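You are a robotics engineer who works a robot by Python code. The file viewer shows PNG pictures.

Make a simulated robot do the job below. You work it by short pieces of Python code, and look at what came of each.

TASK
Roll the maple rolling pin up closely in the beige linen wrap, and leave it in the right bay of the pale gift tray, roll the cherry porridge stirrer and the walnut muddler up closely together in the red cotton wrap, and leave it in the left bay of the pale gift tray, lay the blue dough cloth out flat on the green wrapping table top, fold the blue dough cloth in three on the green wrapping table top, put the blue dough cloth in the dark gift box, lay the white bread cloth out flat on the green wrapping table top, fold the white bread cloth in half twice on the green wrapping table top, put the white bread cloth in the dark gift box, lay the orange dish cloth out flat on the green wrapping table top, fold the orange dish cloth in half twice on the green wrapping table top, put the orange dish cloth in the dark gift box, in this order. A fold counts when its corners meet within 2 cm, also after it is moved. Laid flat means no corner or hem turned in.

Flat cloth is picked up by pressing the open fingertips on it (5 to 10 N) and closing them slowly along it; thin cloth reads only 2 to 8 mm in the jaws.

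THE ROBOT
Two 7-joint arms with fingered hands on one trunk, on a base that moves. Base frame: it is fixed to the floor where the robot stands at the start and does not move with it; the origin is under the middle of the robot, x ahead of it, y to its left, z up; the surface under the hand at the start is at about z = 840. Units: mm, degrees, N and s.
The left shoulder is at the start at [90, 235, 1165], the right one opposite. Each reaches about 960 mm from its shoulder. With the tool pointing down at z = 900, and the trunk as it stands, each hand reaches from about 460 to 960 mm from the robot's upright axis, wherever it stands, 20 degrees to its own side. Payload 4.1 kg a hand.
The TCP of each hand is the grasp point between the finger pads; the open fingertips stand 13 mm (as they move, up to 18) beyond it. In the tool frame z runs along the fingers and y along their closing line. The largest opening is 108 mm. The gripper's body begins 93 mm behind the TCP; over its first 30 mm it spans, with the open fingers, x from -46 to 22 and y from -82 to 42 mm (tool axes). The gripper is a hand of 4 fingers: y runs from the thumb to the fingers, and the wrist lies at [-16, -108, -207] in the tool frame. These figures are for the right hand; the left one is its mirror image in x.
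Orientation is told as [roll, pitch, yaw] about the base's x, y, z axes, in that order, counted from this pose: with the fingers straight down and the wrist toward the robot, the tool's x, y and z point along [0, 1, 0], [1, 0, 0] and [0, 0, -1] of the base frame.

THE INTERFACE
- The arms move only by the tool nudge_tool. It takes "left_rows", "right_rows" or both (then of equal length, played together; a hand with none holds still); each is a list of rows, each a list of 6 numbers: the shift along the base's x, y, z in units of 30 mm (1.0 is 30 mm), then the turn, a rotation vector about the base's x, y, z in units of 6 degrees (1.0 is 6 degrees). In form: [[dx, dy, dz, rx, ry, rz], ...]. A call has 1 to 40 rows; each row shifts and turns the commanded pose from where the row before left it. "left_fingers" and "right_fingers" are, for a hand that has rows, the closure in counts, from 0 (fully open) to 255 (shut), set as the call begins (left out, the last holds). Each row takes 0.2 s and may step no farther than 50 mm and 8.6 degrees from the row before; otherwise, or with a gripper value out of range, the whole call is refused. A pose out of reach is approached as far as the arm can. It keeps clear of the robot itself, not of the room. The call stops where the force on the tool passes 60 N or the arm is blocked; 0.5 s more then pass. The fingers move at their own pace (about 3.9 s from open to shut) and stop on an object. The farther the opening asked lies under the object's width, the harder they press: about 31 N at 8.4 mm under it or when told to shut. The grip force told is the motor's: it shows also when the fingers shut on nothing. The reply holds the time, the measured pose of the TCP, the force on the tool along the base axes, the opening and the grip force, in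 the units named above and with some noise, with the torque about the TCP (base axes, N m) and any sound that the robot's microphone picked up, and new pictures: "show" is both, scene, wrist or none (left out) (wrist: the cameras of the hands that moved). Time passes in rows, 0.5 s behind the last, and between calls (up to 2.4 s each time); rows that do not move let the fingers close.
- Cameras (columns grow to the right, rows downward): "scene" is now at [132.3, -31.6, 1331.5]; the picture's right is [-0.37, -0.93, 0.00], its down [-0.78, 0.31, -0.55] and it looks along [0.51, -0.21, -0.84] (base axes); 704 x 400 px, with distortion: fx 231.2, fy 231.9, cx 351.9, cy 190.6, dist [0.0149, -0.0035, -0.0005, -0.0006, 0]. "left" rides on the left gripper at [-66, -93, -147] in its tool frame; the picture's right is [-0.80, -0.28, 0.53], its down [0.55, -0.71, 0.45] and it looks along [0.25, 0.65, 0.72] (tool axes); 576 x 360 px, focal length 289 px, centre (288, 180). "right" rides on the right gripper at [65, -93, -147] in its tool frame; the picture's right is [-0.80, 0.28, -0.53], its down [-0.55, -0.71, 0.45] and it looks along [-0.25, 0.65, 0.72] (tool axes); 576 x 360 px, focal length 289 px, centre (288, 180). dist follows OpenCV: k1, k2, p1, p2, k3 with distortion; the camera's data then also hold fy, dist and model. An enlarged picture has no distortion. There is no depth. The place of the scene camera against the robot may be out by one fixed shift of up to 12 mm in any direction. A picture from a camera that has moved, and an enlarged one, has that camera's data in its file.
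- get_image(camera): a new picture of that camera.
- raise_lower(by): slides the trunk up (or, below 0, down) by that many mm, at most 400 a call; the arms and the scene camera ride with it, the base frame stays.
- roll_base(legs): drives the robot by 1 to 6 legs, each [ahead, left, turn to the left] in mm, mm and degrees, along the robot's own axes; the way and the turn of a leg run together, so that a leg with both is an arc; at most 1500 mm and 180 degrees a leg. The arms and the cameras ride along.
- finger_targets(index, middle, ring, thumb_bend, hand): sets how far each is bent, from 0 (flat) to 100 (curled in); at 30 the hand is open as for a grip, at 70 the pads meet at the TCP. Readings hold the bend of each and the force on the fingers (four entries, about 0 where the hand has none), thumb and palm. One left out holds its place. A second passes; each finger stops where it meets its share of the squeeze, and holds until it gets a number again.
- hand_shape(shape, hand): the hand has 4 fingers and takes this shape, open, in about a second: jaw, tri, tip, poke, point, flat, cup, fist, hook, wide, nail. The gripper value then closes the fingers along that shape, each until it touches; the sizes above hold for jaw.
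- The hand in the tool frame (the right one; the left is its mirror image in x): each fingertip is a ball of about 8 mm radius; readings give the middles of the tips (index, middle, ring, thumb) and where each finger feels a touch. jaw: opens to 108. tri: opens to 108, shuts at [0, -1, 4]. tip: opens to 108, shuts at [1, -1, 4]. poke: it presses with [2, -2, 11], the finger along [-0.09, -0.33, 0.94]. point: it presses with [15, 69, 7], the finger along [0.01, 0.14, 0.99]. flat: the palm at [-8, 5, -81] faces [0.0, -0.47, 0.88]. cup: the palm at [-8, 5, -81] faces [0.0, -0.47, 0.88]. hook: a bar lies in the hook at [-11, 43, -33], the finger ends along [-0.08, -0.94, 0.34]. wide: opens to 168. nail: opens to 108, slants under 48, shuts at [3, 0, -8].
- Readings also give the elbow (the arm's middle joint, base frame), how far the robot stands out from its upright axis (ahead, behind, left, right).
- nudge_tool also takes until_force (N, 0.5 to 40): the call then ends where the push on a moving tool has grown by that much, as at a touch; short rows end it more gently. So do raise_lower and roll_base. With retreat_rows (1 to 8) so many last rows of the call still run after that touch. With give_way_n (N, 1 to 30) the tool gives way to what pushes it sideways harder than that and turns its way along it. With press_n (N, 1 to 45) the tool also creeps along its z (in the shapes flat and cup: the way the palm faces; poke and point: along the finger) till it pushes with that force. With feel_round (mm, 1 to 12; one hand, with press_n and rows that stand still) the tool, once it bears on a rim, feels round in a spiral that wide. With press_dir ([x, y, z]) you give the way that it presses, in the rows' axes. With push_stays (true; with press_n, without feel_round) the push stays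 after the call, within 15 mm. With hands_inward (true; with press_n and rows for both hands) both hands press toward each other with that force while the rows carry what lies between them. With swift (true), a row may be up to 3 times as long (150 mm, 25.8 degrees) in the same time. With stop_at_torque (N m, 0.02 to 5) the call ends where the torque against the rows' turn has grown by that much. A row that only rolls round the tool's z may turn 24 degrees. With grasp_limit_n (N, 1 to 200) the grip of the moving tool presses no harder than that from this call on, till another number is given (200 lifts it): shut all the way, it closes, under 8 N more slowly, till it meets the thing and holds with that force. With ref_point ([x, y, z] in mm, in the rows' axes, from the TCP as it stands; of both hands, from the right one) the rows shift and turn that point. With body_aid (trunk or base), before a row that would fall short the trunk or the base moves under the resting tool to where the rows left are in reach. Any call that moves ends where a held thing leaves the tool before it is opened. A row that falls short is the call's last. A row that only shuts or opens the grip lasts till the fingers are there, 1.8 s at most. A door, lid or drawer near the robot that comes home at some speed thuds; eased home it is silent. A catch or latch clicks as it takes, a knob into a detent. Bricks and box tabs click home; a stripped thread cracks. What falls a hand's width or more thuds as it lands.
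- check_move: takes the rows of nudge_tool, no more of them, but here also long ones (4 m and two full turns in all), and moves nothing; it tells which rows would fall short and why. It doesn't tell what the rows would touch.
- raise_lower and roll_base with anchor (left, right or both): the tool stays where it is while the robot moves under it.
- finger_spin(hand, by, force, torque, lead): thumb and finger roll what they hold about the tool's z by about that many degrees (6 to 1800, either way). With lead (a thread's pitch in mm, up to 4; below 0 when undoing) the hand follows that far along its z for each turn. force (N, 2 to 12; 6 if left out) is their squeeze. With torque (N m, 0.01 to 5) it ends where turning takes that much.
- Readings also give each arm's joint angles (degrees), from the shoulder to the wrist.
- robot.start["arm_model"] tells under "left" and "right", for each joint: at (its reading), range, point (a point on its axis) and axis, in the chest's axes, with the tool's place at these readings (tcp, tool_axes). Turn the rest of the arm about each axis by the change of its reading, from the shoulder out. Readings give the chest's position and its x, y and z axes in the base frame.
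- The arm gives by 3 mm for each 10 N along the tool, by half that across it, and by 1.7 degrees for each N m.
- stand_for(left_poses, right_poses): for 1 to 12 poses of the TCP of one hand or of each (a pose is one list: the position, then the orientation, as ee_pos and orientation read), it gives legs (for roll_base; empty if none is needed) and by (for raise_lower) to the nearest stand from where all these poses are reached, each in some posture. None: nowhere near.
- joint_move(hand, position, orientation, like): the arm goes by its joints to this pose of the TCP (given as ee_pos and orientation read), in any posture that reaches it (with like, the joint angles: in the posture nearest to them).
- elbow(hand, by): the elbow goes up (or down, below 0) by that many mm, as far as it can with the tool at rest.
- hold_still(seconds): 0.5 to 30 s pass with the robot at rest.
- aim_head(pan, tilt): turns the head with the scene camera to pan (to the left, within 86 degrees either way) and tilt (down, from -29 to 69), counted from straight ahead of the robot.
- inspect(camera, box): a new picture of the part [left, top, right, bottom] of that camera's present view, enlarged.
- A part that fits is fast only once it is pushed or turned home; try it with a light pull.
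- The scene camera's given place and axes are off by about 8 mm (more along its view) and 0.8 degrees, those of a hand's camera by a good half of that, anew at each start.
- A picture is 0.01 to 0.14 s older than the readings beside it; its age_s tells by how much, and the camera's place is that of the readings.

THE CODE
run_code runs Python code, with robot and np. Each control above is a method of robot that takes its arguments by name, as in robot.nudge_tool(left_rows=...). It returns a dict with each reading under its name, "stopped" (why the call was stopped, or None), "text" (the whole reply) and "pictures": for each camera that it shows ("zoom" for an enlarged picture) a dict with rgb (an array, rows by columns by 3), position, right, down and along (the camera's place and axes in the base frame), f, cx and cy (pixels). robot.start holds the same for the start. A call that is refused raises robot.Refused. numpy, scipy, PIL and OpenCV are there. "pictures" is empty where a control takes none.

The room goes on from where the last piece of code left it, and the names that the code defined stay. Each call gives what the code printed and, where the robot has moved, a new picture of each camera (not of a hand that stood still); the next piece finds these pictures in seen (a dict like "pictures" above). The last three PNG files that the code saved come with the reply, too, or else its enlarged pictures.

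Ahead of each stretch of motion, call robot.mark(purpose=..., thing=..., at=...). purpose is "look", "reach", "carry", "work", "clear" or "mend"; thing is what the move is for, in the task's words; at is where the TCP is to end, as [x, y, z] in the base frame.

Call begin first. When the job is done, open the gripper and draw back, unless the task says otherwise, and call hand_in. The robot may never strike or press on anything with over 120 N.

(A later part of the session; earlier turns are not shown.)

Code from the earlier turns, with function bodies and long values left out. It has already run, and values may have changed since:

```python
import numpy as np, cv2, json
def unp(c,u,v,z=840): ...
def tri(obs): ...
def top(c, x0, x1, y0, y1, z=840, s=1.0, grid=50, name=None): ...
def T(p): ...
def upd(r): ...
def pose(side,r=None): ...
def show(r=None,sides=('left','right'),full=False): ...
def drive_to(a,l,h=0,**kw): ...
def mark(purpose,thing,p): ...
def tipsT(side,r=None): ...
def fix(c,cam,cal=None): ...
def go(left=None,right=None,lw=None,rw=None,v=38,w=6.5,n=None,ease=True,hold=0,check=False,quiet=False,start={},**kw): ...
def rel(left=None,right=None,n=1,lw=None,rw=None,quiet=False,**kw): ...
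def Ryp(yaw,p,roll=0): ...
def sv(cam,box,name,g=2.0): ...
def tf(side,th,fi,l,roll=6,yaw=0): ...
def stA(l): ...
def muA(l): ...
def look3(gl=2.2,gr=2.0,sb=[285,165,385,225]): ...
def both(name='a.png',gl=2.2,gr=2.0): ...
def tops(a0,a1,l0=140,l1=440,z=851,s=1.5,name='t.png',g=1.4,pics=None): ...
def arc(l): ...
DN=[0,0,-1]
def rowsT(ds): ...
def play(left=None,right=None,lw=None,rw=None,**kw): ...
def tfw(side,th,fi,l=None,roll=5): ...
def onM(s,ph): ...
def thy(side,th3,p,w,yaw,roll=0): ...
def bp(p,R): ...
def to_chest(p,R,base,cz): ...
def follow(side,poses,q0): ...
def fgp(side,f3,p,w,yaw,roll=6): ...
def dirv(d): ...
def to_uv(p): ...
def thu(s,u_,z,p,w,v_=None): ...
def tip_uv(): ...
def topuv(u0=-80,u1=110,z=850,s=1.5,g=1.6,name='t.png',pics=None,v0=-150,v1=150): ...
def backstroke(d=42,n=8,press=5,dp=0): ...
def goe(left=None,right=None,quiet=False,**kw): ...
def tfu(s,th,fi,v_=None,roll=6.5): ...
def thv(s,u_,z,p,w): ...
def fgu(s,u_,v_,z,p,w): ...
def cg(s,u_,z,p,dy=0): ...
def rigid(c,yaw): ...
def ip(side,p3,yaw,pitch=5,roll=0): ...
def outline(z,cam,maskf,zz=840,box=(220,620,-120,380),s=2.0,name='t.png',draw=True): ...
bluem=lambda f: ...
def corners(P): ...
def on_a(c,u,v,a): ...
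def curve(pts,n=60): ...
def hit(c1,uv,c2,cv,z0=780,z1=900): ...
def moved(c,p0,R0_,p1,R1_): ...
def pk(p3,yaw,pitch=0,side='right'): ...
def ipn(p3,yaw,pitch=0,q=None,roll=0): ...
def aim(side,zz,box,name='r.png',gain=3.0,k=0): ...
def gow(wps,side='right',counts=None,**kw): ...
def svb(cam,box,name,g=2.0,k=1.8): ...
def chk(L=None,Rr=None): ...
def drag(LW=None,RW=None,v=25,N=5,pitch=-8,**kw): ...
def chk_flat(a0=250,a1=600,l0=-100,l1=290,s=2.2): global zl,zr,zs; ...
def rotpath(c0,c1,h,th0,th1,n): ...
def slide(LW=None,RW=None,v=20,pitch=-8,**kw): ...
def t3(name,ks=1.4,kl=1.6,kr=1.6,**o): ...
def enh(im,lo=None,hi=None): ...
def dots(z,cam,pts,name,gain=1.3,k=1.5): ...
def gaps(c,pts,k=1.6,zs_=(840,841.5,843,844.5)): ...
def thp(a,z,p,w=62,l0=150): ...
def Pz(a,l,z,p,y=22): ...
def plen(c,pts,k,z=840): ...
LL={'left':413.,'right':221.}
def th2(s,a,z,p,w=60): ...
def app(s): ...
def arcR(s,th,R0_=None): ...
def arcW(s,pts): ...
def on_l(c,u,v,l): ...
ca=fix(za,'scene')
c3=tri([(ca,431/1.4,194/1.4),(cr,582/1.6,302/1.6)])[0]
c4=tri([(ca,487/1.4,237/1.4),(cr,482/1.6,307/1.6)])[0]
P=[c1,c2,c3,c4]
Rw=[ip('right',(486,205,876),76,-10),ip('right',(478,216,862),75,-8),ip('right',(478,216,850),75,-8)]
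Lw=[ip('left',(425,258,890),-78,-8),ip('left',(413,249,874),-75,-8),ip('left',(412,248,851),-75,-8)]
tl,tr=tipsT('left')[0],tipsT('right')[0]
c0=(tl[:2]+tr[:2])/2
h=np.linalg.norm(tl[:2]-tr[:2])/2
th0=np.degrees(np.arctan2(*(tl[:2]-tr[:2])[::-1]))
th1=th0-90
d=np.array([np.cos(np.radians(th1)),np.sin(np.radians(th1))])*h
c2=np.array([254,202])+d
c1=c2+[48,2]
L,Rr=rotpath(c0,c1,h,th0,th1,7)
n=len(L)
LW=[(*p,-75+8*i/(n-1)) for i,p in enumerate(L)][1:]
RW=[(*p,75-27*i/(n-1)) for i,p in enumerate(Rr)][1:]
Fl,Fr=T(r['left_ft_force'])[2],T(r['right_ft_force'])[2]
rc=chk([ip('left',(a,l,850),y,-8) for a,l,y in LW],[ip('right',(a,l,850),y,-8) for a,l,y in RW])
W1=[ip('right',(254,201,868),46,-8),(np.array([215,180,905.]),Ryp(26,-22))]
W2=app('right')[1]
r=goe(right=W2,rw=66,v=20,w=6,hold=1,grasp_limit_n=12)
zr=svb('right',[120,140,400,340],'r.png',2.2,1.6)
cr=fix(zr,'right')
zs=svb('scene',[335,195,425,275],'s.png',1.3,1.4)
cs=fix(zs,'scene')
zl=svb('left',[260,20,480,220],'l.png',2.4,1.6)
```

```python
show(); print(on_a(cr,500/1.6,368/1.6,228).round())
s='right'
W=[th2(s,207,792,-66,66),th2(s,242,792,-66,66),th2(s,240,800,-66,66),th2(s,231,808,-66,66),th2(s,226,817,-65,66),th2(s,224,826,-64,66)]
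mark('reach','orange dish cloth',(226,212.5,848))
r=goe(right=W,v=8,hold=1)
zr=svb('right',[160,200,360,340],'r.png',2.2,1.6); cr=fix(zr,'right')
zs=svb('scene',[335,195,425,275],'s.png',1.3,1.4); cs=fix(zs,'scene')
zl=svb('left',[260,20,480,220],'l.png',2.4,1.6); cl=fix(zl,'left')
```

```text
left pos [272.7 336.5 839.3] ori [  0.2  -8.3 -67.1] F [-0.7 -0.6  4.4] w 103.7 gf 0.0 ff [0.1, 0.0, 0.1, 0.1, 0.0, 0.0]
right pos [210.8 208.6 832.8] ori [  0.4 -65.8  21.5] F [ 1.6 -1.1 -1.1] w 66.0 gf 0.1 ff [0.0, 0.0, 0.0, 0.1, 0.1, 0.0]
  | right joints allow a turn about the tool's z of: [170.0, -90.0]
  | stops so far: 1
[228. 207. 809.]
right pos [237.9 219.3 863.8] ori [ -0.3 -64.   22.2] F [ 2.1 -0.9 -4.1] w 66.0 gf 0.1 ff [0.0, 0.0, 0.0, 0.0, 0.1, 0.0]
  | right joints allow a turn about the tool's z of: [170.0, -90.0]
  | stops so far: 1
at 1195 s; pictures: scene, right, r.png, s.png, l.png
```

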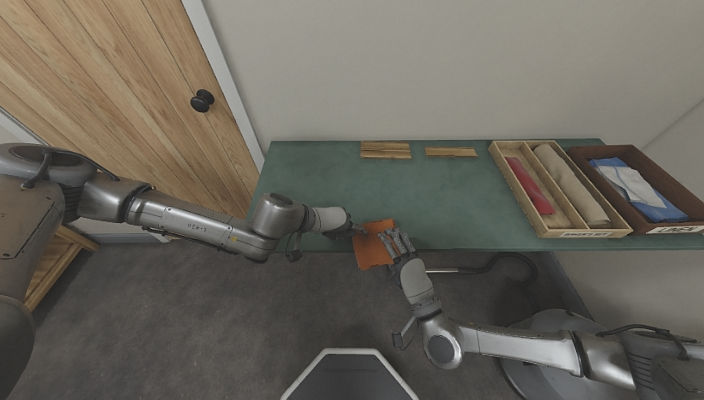

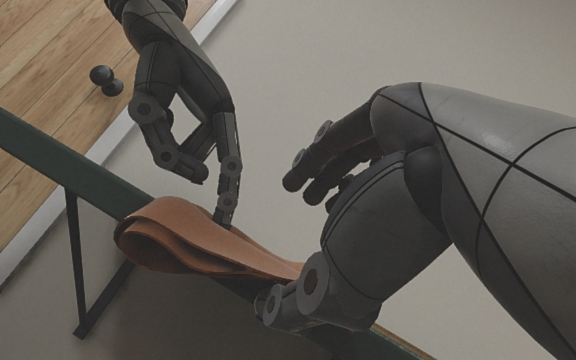

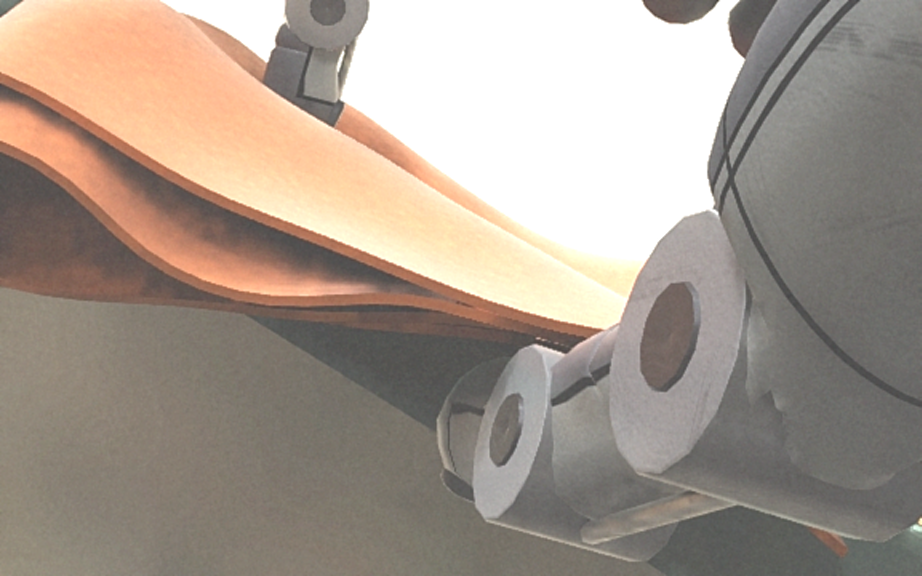

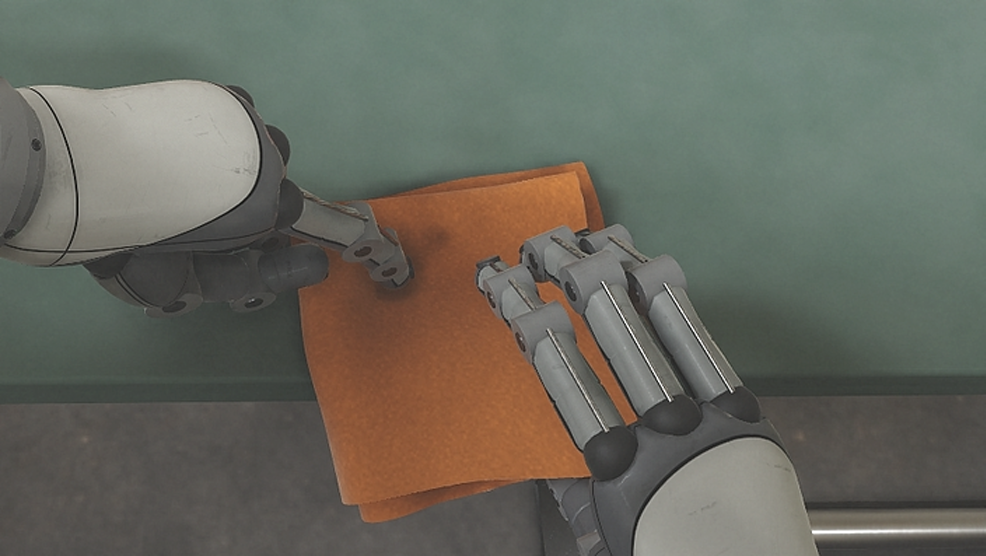

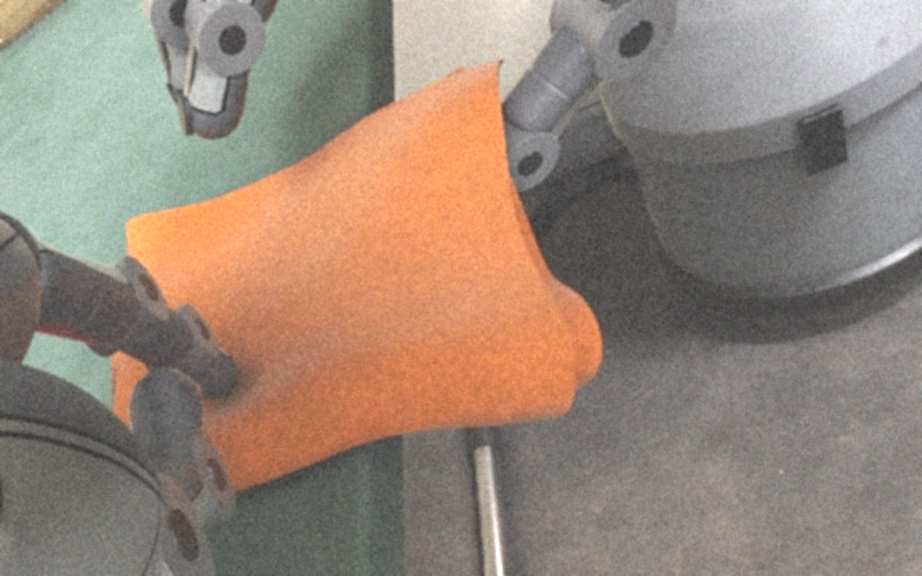

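```python
G=(np.array([227,213,849.]),Ryp(22,-62))
r=go(right=[G],rw=0,n=11,ease=False,hold=3,grasp_limit_n=12)
show(sides=['right'],full=True)
zr=svb('right',[200,170,360,280],'r.png',2.2,1.6); cr=fix(zr,'right')
zl=svb('left',[300,20,460,160],'l.png',2.4,1.6); cl=fix(zl,'left')
```

```text
right pos [227.3 213.9 851.3] ori [  0.3 -62.2  21.6] F [ 3.1 -0.1  1. ] w 0.0 gf 12.3 ff [0.0, 0.1, 0.0, 0.1, 0.0, 0.0]
  | right joints allow a turn about the tool's z of: [170.0, -90.0]
  | stops so far: 1
right pos [227.3 213.9 851.3] ori [  0.3 -62.2  21.6] F [ 3.1 -0.1  1. ] w 0.0 gf 12.3 ff [0.0, 0.1, 0.0, 0.1, 0.0, 0.0]
   q [14.1, 48.9, -82.4, 107.7, -94.6, -65.7, 127.2] elbow [ -34. -189.  984.] tips [[229.2, 224.8, 852.2], [236.7, 206.8, 852.8], [240.2, 190.1, 851.4], [225.0, 213.5, 838.0]]
  | right joints allow a turn about the tool's z of: [170.0, -90.0]
  | stops so far: 1
at 1198 s; pictures: scene, right, r.png, l.png
```

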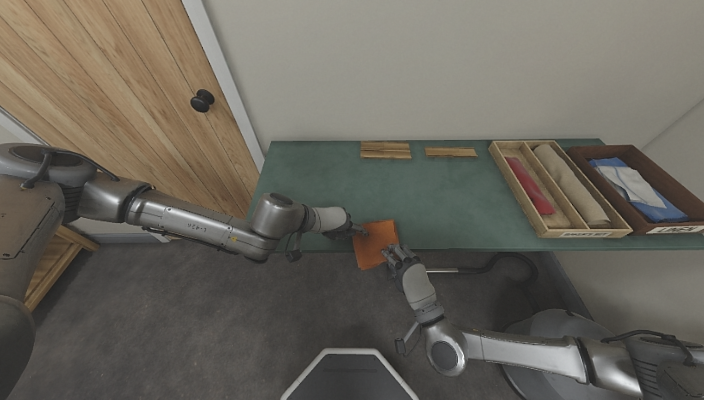

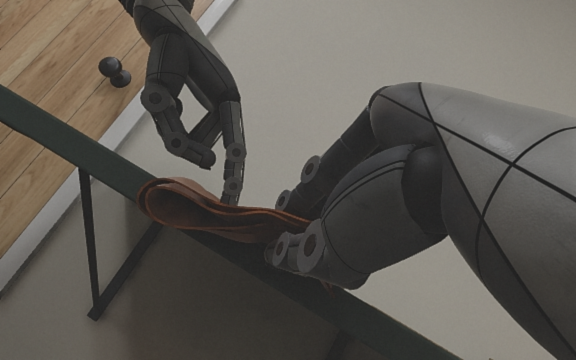

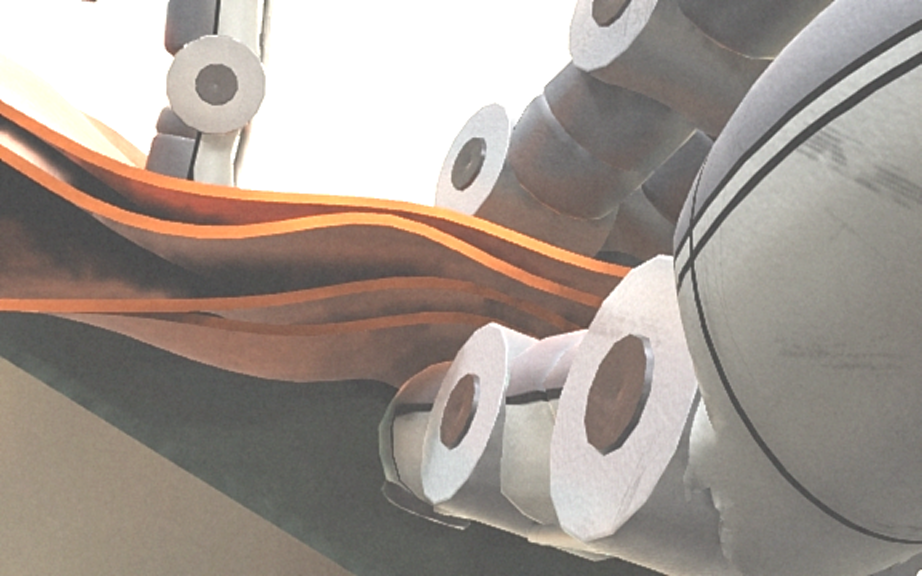

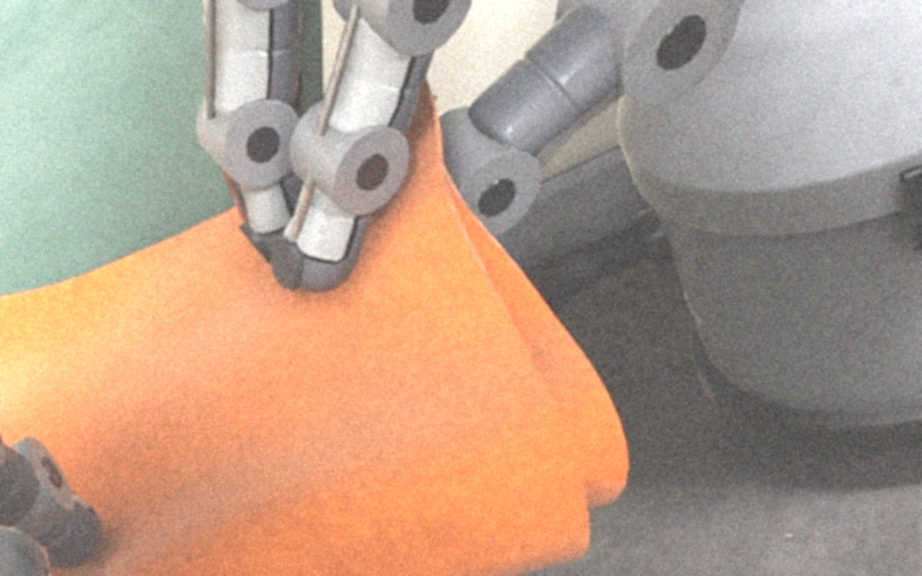

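```python
Lw=[ip('left',(286,272,875),-67,-8),ip('left',(292,315,915),-64,-8),ip('left',(302,365,945),-60,-8),ip('left',(315,410,965),-57,-8),ip('left',(325,440,975),-55,-8),ip('left',(330,452,980),-55,-8)]
Rw=[Pz(227.5,214,852,-62),Pz(233,213,882,-58),Pz(257,208,922,-52),Pz(293,195,962,-46),Pz(352,150,1015,-41),Pz(420,80,1065,-38)]
rc=chk(Lw,Rw)
mark('carry','orange dish cloth',Rw[-1][0])
if 'every row is in reach' in rc['text']:
    r=go(left=Lw,right=Rw,v=18,w=5,hold=1)
show(sides=['right'],full=True)
zs=svb('scene',[400,110,490,195],'s.png',1.3,1.4); cs=fix(zs,'scene')
zr=svb('right',[80,120,440,360],'r.png',1.7,1.6); cr=fix(zr,'right')
```

```text
every row is in reach
left pos [304.3 516.2 968.1] ori [  0.1  -7.4 -54.8] F [-1.  -1.3  0. ] w 0.0 gf 0.0 ff [0.1, 0.0, 0.1, 0.0, 0.0, 0.1]
right pos [ 420.5   79.5 1063.4] ori [  0.  -37.7  22.1] F [ 1.4 -1.2 -0.5] w 0.0 gf 11.8 ff [0.0, 0.0, 0.0, 0.1, 0.1, 0.1]
  | left joints allow a turn about the tool's z of: [360.0, -40.0]
  | right joints allow a turn about the tool's z of: [100.0, -310.0]
  | stops so far: 1
right pos [ 420.5   79.5 1063.4] ori [  0.  -37.7  22.1] F [ 1.4 -1.2 -0.5] w 0.0 gf 11.8 ff [0.0, 0.0, 0.0, 0.1, 0.1, 0.1]
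   q [42.4, 81.1, -67.2, 127.2, -20.8, -34.3, 102.5] elbow [  27. -280. 1221.] tips [[423.1, 88.7, 1062.2], [430.0, 72.6, 1062.2], [430.4, 54.6, 1062.7], [413.3, 77.1, 1052.2]]
  | left joints allow a turn about the tool's z of: [360.0, -40.0]
  | right joints allow a turn about the tool's z of: [100.0, -310.0]
  | stops so far: 1
at 1204 s; pictures: scene, right, left, s.png, r.png
```

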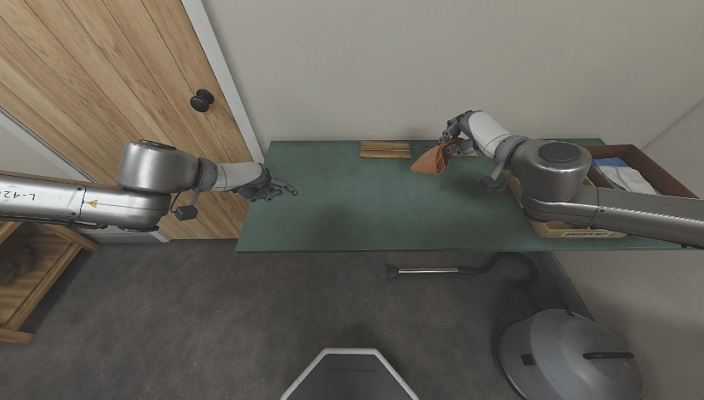

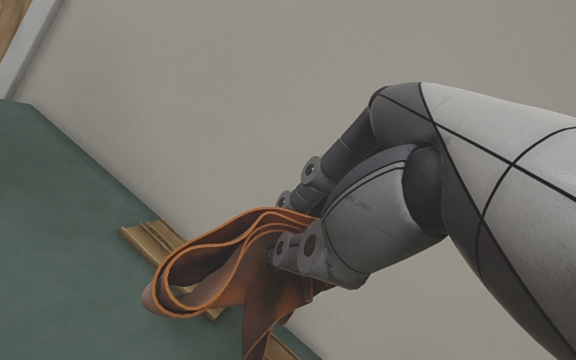

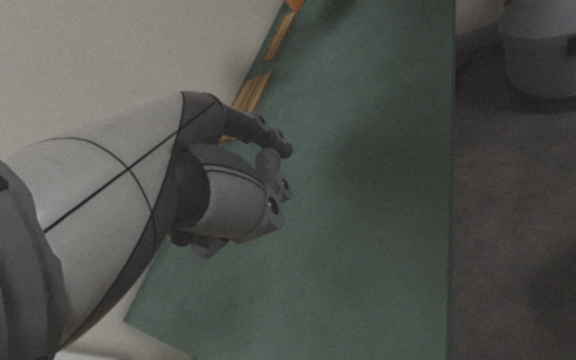

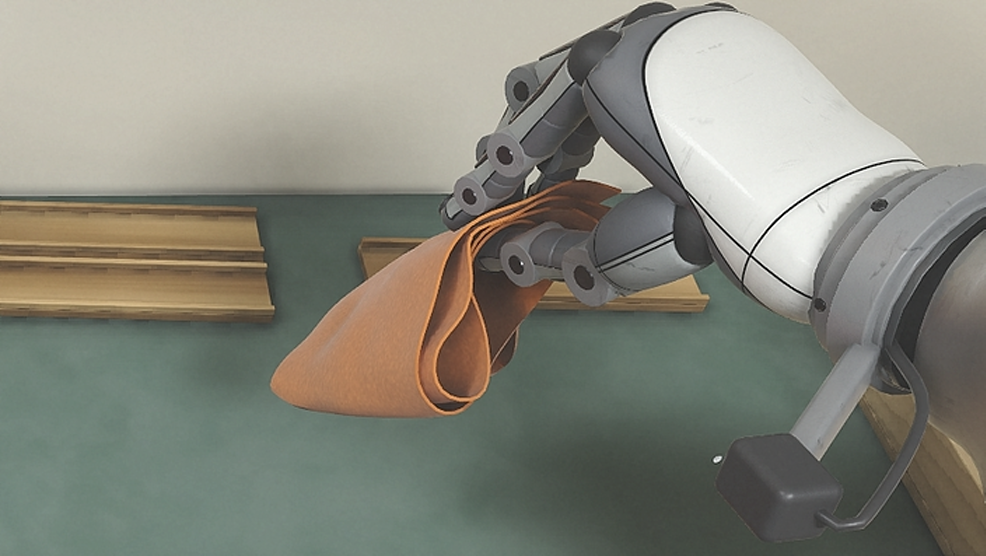

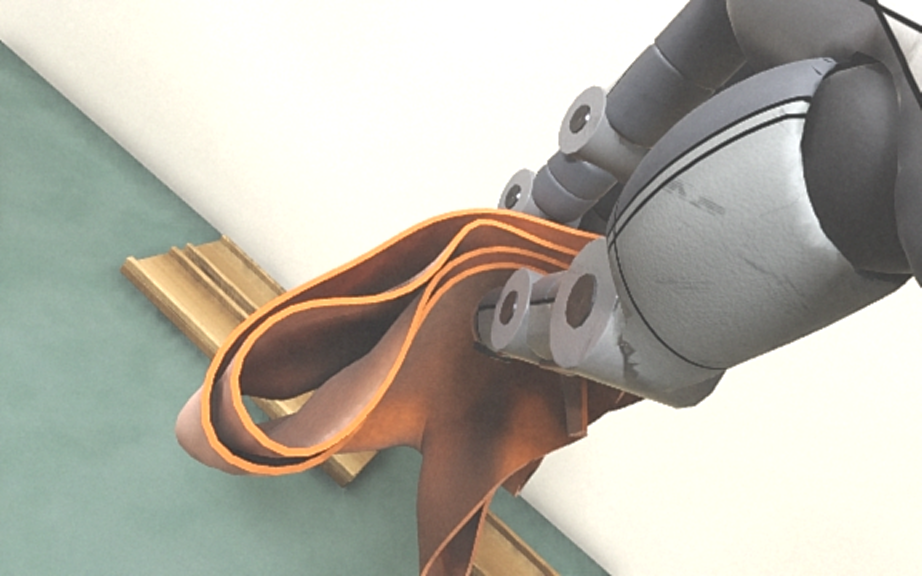

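```python
p=pose('right')[0]
for n,s_,r_ in [('loop end',(447,415),(262,474)),('bulb',(271,385),(177,432))]:
    P=t3(n,s=s_,r=r_); print('  rel',(P-p).round())
zl=svb('left',[260,0,340,40],'l.png',2.4,1.6); cl=fix(zl,'left')
for uv in [(492,375),(513,360)]: print([(unp(cs,uv[0]/1.4,uv[1]/1.4,z)-p).round().tolist() for z in (945,960,975)])
mark('carry','orange dish cloth',(418,-258,1063))
r=drive_to(-195,-20,0)
show(sides=['right'],full=True)
zs=svb('scene',[400,110,600,240],'s.png',1.3,1.4); cs=fix(zs,'scene')
```

```text
loop end [ 361.6   95.3 1016.1] [[0.7, -3.1], [-4.9, 4.1]]
  rel [-59.  16. -47.]
bulb [439.3 135.5 944.8] [[-0.7, 6.5], [7.1, -6.1]]
  rel [  19.   56. -119.]
[[30.0, -47.0, -118.0], [15.0, -38.0, -103.0], [1.0, -29.0, -88.0]]
[[40.0, -59.0, -118.0], [25.0, -50.0, -103.0], [10.0, -41.0, -88.0]]
base [-1.933e+02 -1.920e+01  1.000e-01]
right pos [ 420.6 -252.  1063.5] ori [ -0.  -37.7  22.8] F [ 1.8 -0.4 -1. ] w 0.0 gf 11.9 ff [0.1, 0.1, 0.0, 0.0, 0.0, 0.1]
   q [42.4, 81.1, -67.2, 127.2, -20.7, -34.3, 102.5] elbow [  31. -615. 1221.] tips [[422.9, -242.2, 1061.2], [430.2, -258.8, 1062.3], [430.7, -276.8, 1062.8], [413.4, -254.4, 1052.3]]
  | stops so far: 1
at 1208 s; pictures: scene, right, left, l.png, s.png
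```

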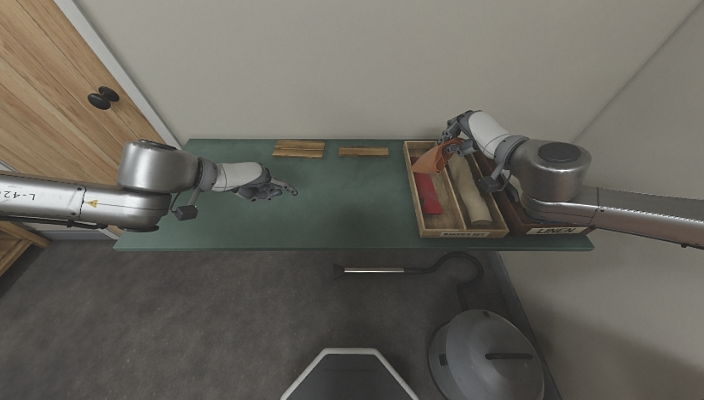

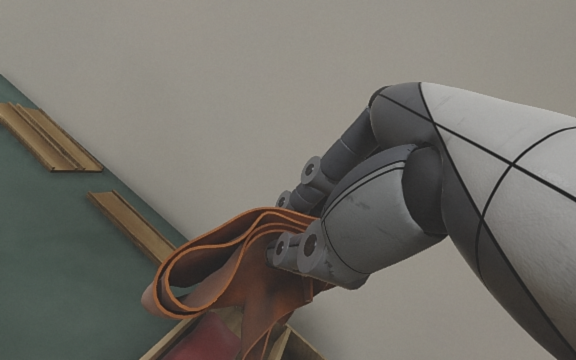

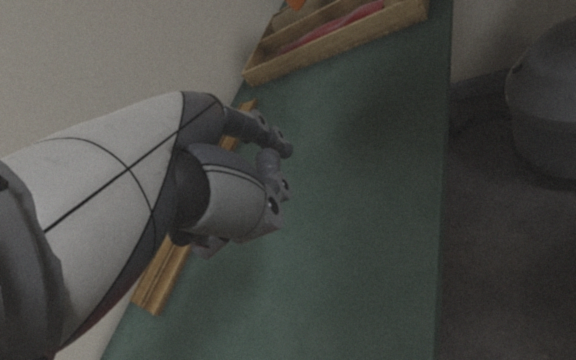

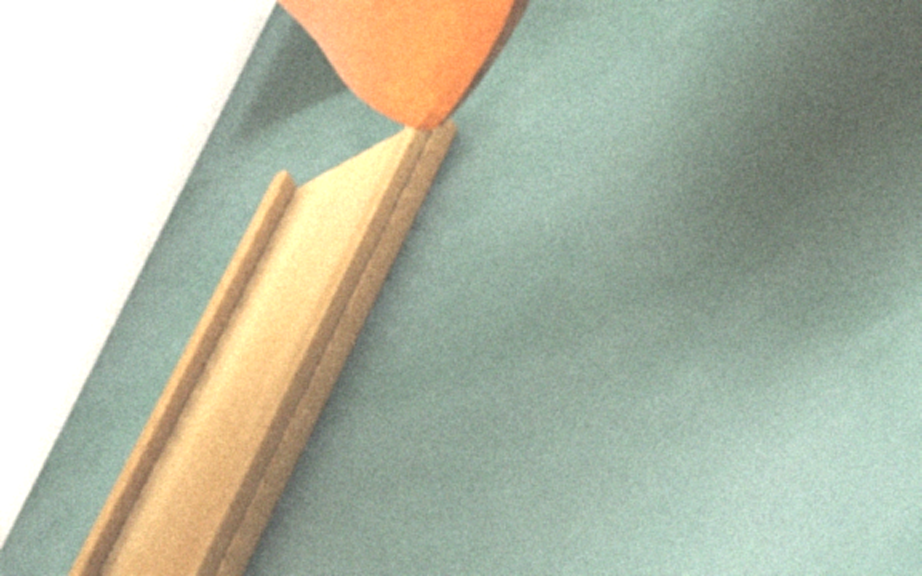

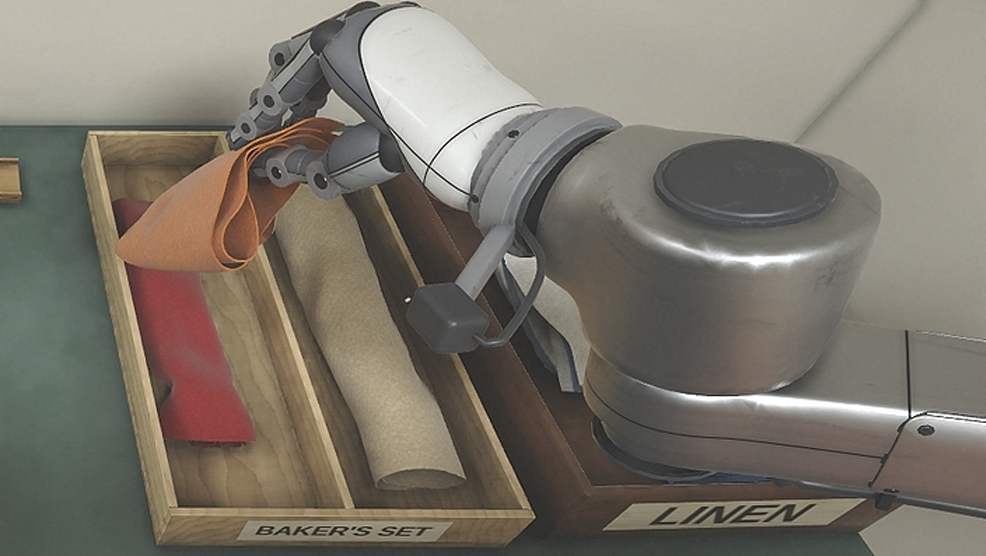

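```python
A1=[Pz(470,-420,1060,-38),Pz(520,-565,1045,-38),Pz(522,-578,1010,-38)]
A2=[Pz(520,-578,985,-38),Pz(488,-582,970,-41),Pz(458,-588,947,-44)]
A3=[Pz(438,-596,915,-42),Pz(428,-604,888,-38)]
rc=chk(None,A1+A2+A3)
mark('carry','orange dish cloth',A3[-1][0])
if 'every row is in reach' in rc['text']:
    r=go(right=A1,v=26,hold=1)
zs=svb('scene',[465,120,585,220],'s.png',1.4,1.4); cs=fix(zs,'scene')
zr=svb('right',[60,120,420,360],'r.png',1.7,1.6); cr=fix(zr,'right')
```

```text
every row is in reach
right pos [ 521.4 -578.4 1010.9] ori [ -0.1 -38.   22. ] F [ 0.6 -1.5 -1.8] w 0.0 gf 11.6 ff [0.0, 0.1, 0.0, 0.0, 0.0, 0.0]
  | right joints allow a turn about the tool's z of: [180.0, -60.0]
  | stops so far: 1
at 1212 s; pictures: scene, right, s.png, r.png
```

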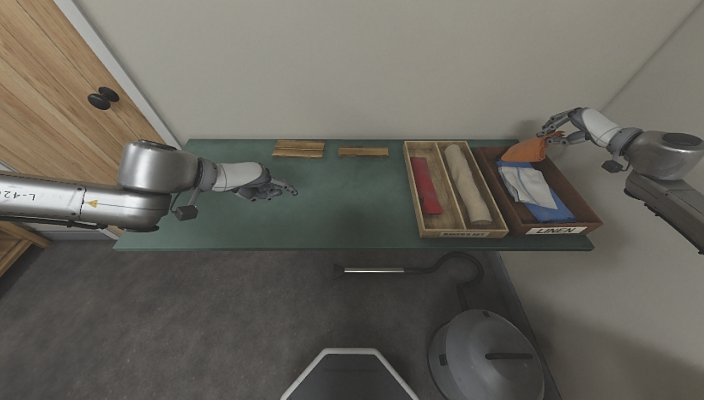

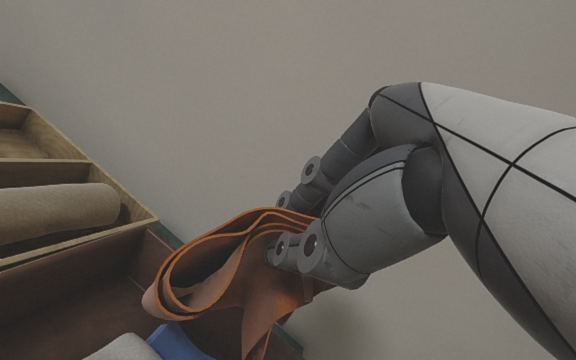

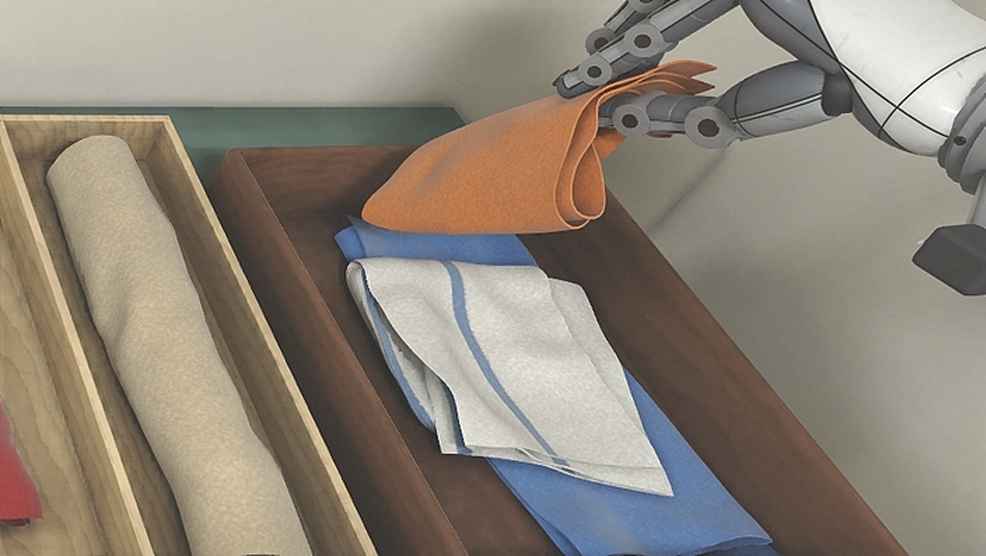

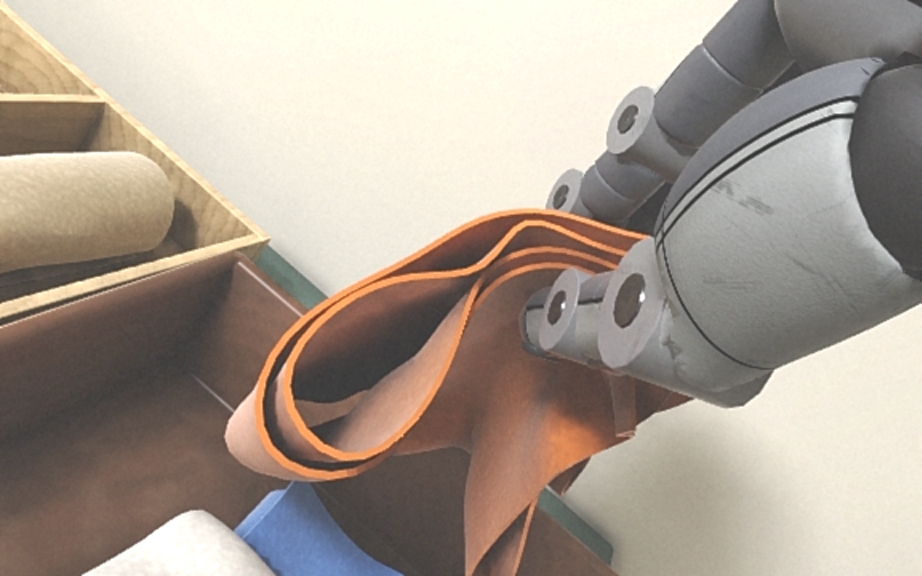

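```python
A2=[Pz(513,-584,988,-38),Pz(484,-587,970,-41),Pz(455,-592,946,-44)]
r=go(right=A2,v=11,hold=1)
zs=svb('scene',[480,135,580,215],'s.png',1.4,1.4); cs=fix(zs,'scene')
zr=svb('right',[100,160,420,360],'r.png',1.8,1.6); cr=fix(zr,'right')
```

```text
right pos [ 454.8 -592.1  945.4] ori [  0.4 -44.   21.5] F [ 2.4 -0.3 -1.5] w 0.0 gf 11.5 ff [0.1, 0.1, 0.0, 0.0, 0.0, 0.0]
  | right joints allow a turn about the tool's z of: [200.0, -360.0]
  | stops so far: 1
at 1215 s; pictures: scene, right, s.png, r.png
```

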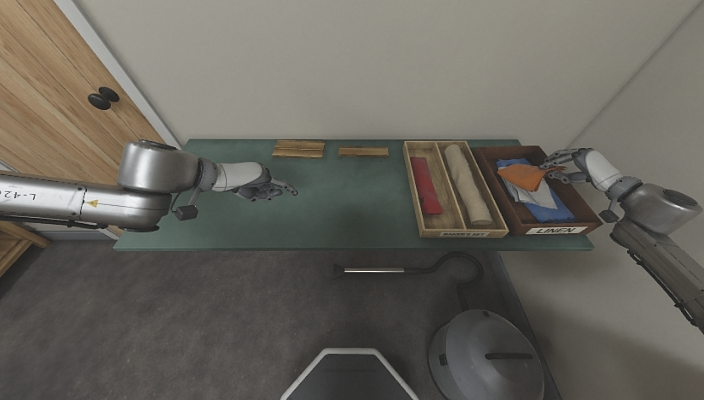

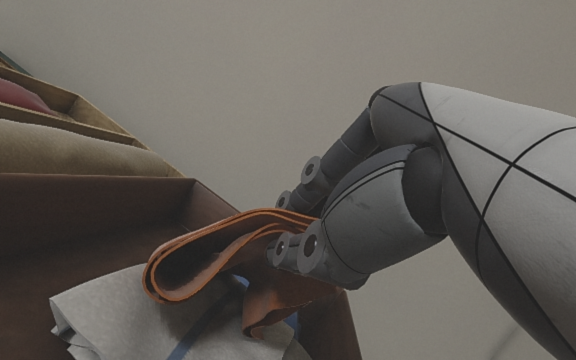

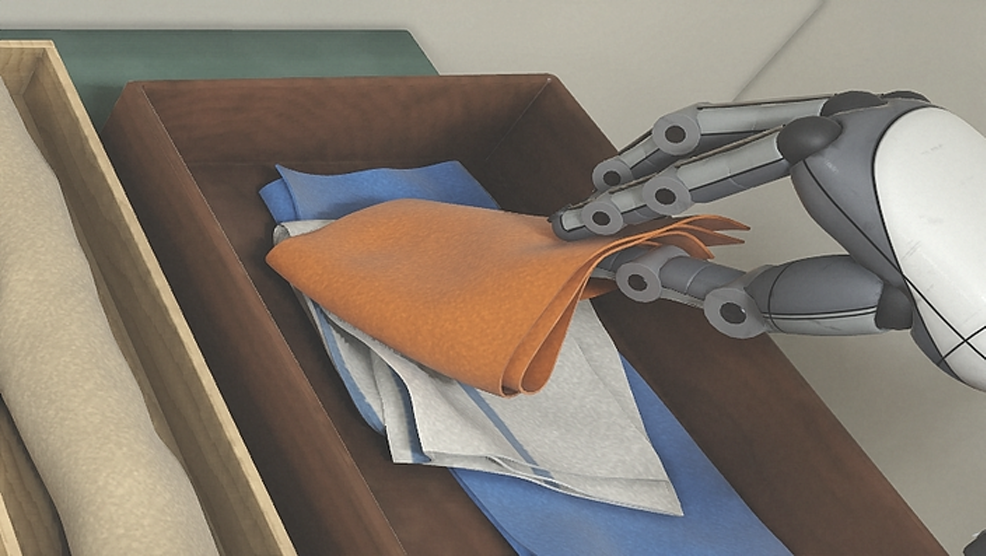

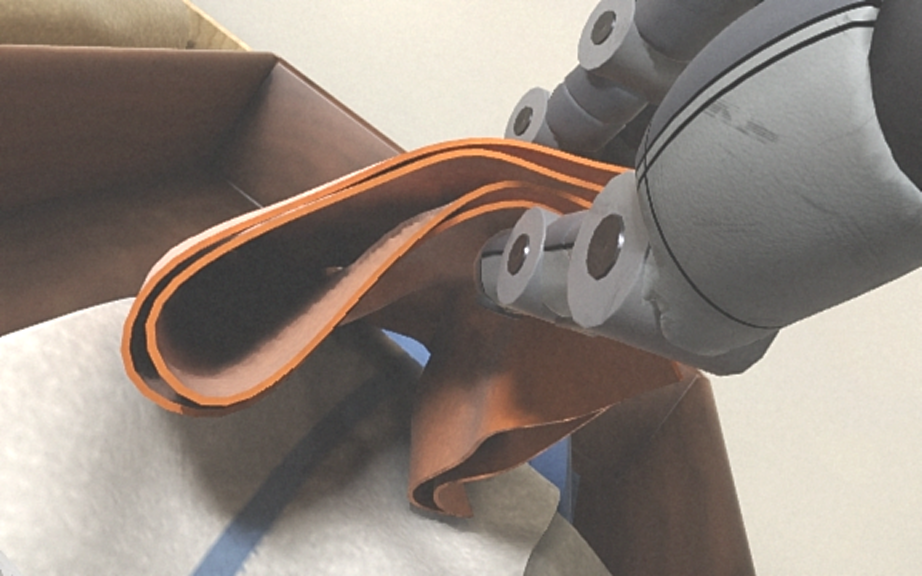

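```python
print([unp(cr,u/1.6,v/1.6,866).round() for u,v in [(415,505),(468,515)]])
r=go(right=[Pz(436,-597,934,-45),Pz(424,-602,915,-44)],v=8,hold=1)
zs=svb('scene',[485,140,585,220],'s.png',1.4,1.4); cs=fix(zs,'scene')
zr=svb('right',[100,160,420,360],'r.png',2.2,1.6); cr=fix(zr,'right')
```

```text
[array([ 471., -607.,  866.]), array([ 481., -620.,  866.])]
right pos [ 424.2 -601.8  915.4] ori [ -0.1 -43.8  22.3] F [ 1.7  0.5 -1.1] w 0.0 gf 12.0 ff [0.1, 0.0, 0.0, 0.0, 0.0, 0.0]
  | right joints allow a turn about the tool's z of: [200.0, -280.0]
  | stops so far: 1
at 1218 s; pictures: scene, right, s.png, r.png
```

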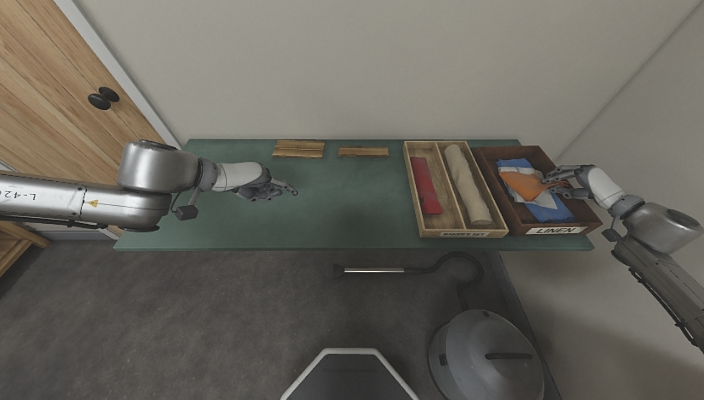

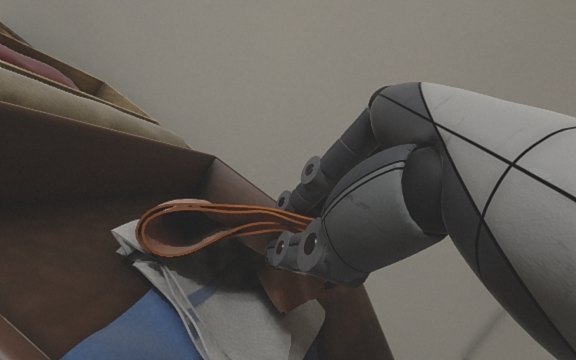

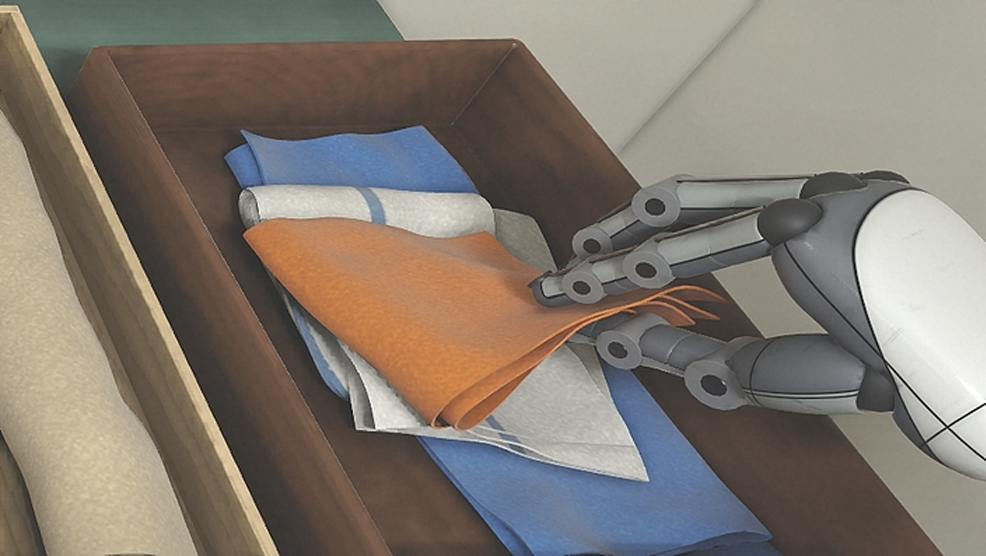

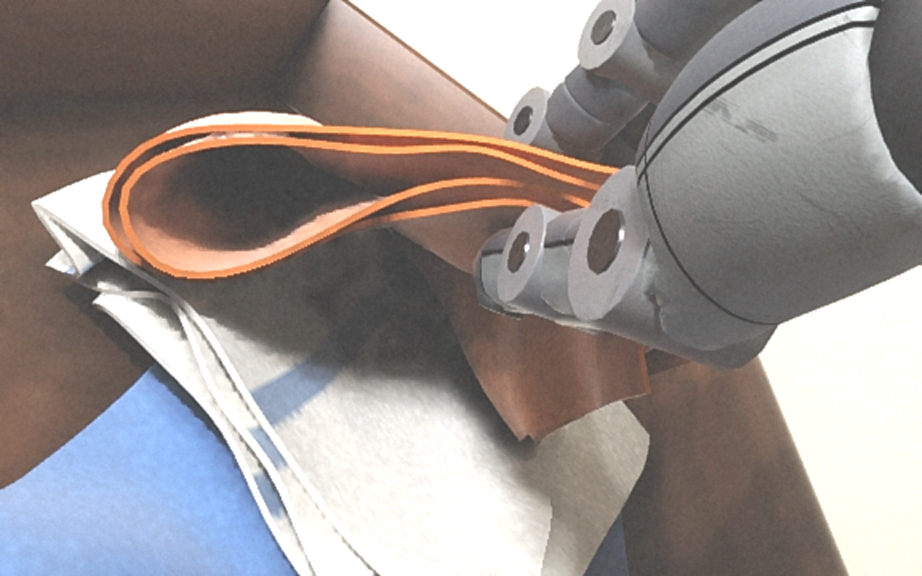

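```python
za=svb('scene',[540,192,566,214],'a.png',1.4,1.4); ca=fix(za,'scene')
mark('carry','orange dish cloth',(408,-603,882))
r=go(right=[Pz(415,-603,898,-41),Pz(408,-603,882,-37)],v=7,hold=1)
zs=svb('scene',[490,145,585,220],'s.png',1.4,1.4); cs=fix(zs,'scene')
zr=svb('right',[100,160,420,360],'r.png',2.2,1.6); cr=fix(zr,'right')
```

```text
right pos [ 407.9 -602.6  882.2] ori [ -0.  -37.3  22.2] F [ 1.7 -0.9 -1. ] w 0.0 gf 11.5 ff [0.0, 0.1, 0.0, 0.0, 0.0, 0.1]
  | right joints allow a turn about the tool's z of: [200.0, -280.0]
  | stops so far: 1
at 1220 s; pictures: scene, right, a.png, s.png, r.png
```

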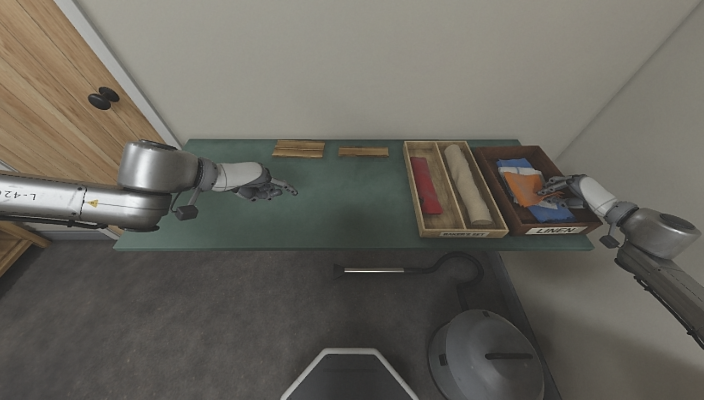

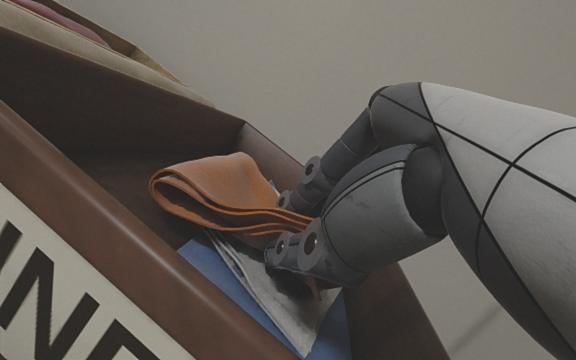

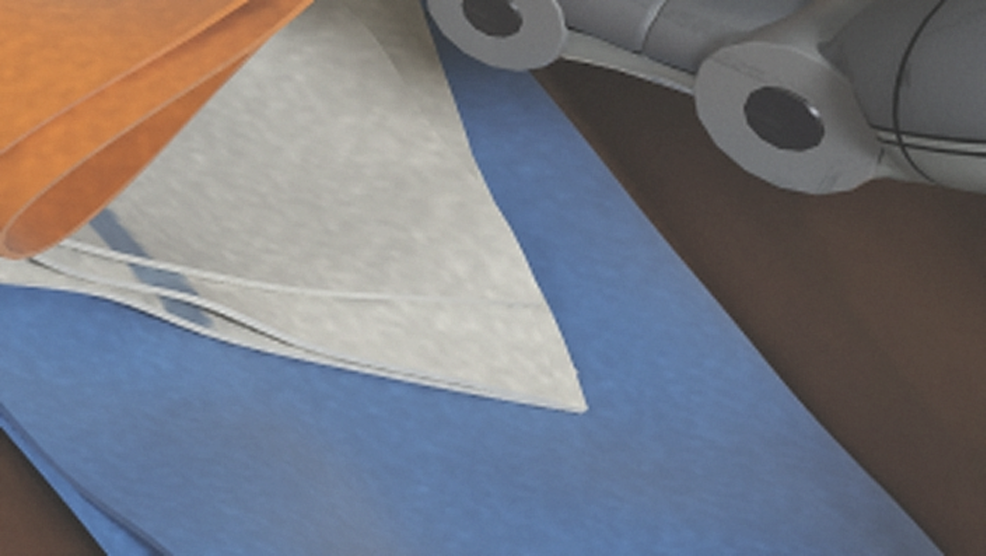

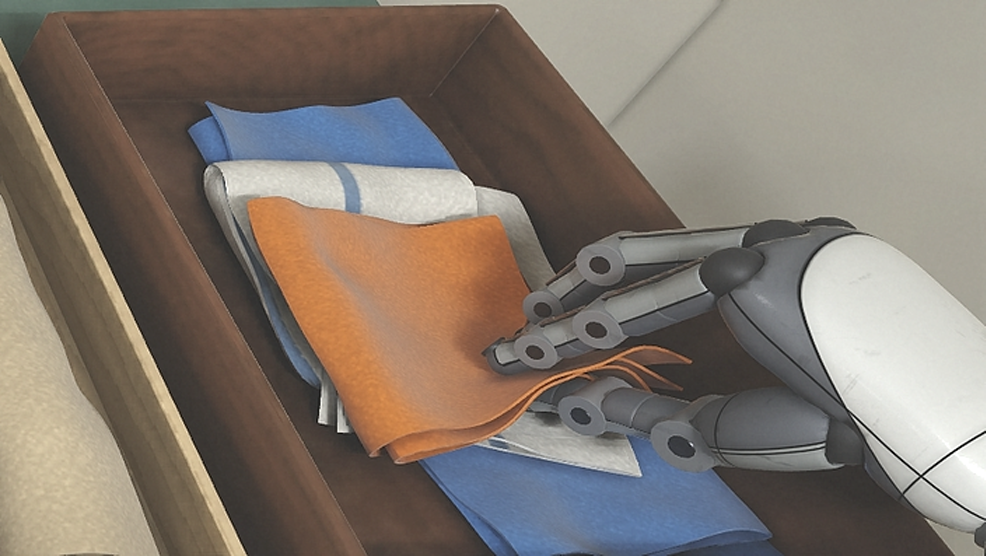

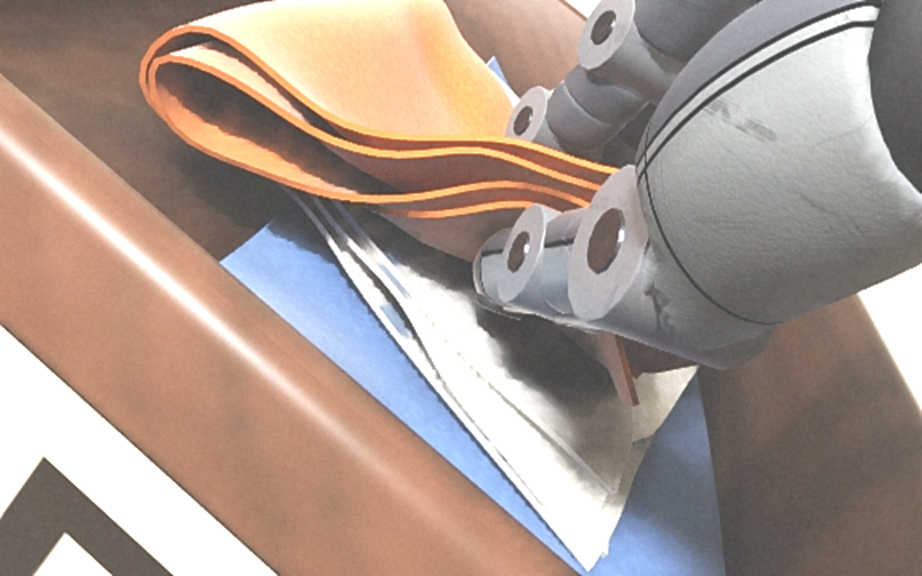

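```python
E1=thy('right',(366,-606,871),-35,42,22); print(E1[0])
mark('clear','orange dish cloth',(395,-575,965))
r=go(right=[E1],rw=42,n=9,ease=False,quiet=True); print(r['stopped'],T(r['right_ft_force']).round(1))
r=goe(right=[Pz(384,-596,912,-33),Pz(390,-580,968,-26)],v=16,hold=2)
zs=svb('scene',[490,145,585,220],'s.png',1.4,1.4); cs=fix(zs,'scene')
za=svb('scene',[538,186,566,212],'a.png',1.4,1.4); ca=fix(za,'scene')
zr=svb('right',[100,180,420,360],'r.png',1.8,1.6); cr=fix(zr,'right')
```

```text
[ 386.31900167 -595.63352096  890.32884588]
None [ 0.9 -1.  -0.6]
right pos [ 390.3 -580.5  968.6] ori [ -0.4 -26.1  22.4] F [-0.4 -1.1 -1.3] w 42.1 gf 0.1 ff [0.0, 0.0, 0.1, 0.0, 0.0, 0.0]
  | right joints allow a turn about the tool's z of: [170.0, -360.0]
  | stops so far: 1
at 1224 s; pictures: scene, right, s.png, a.png, r.png
```

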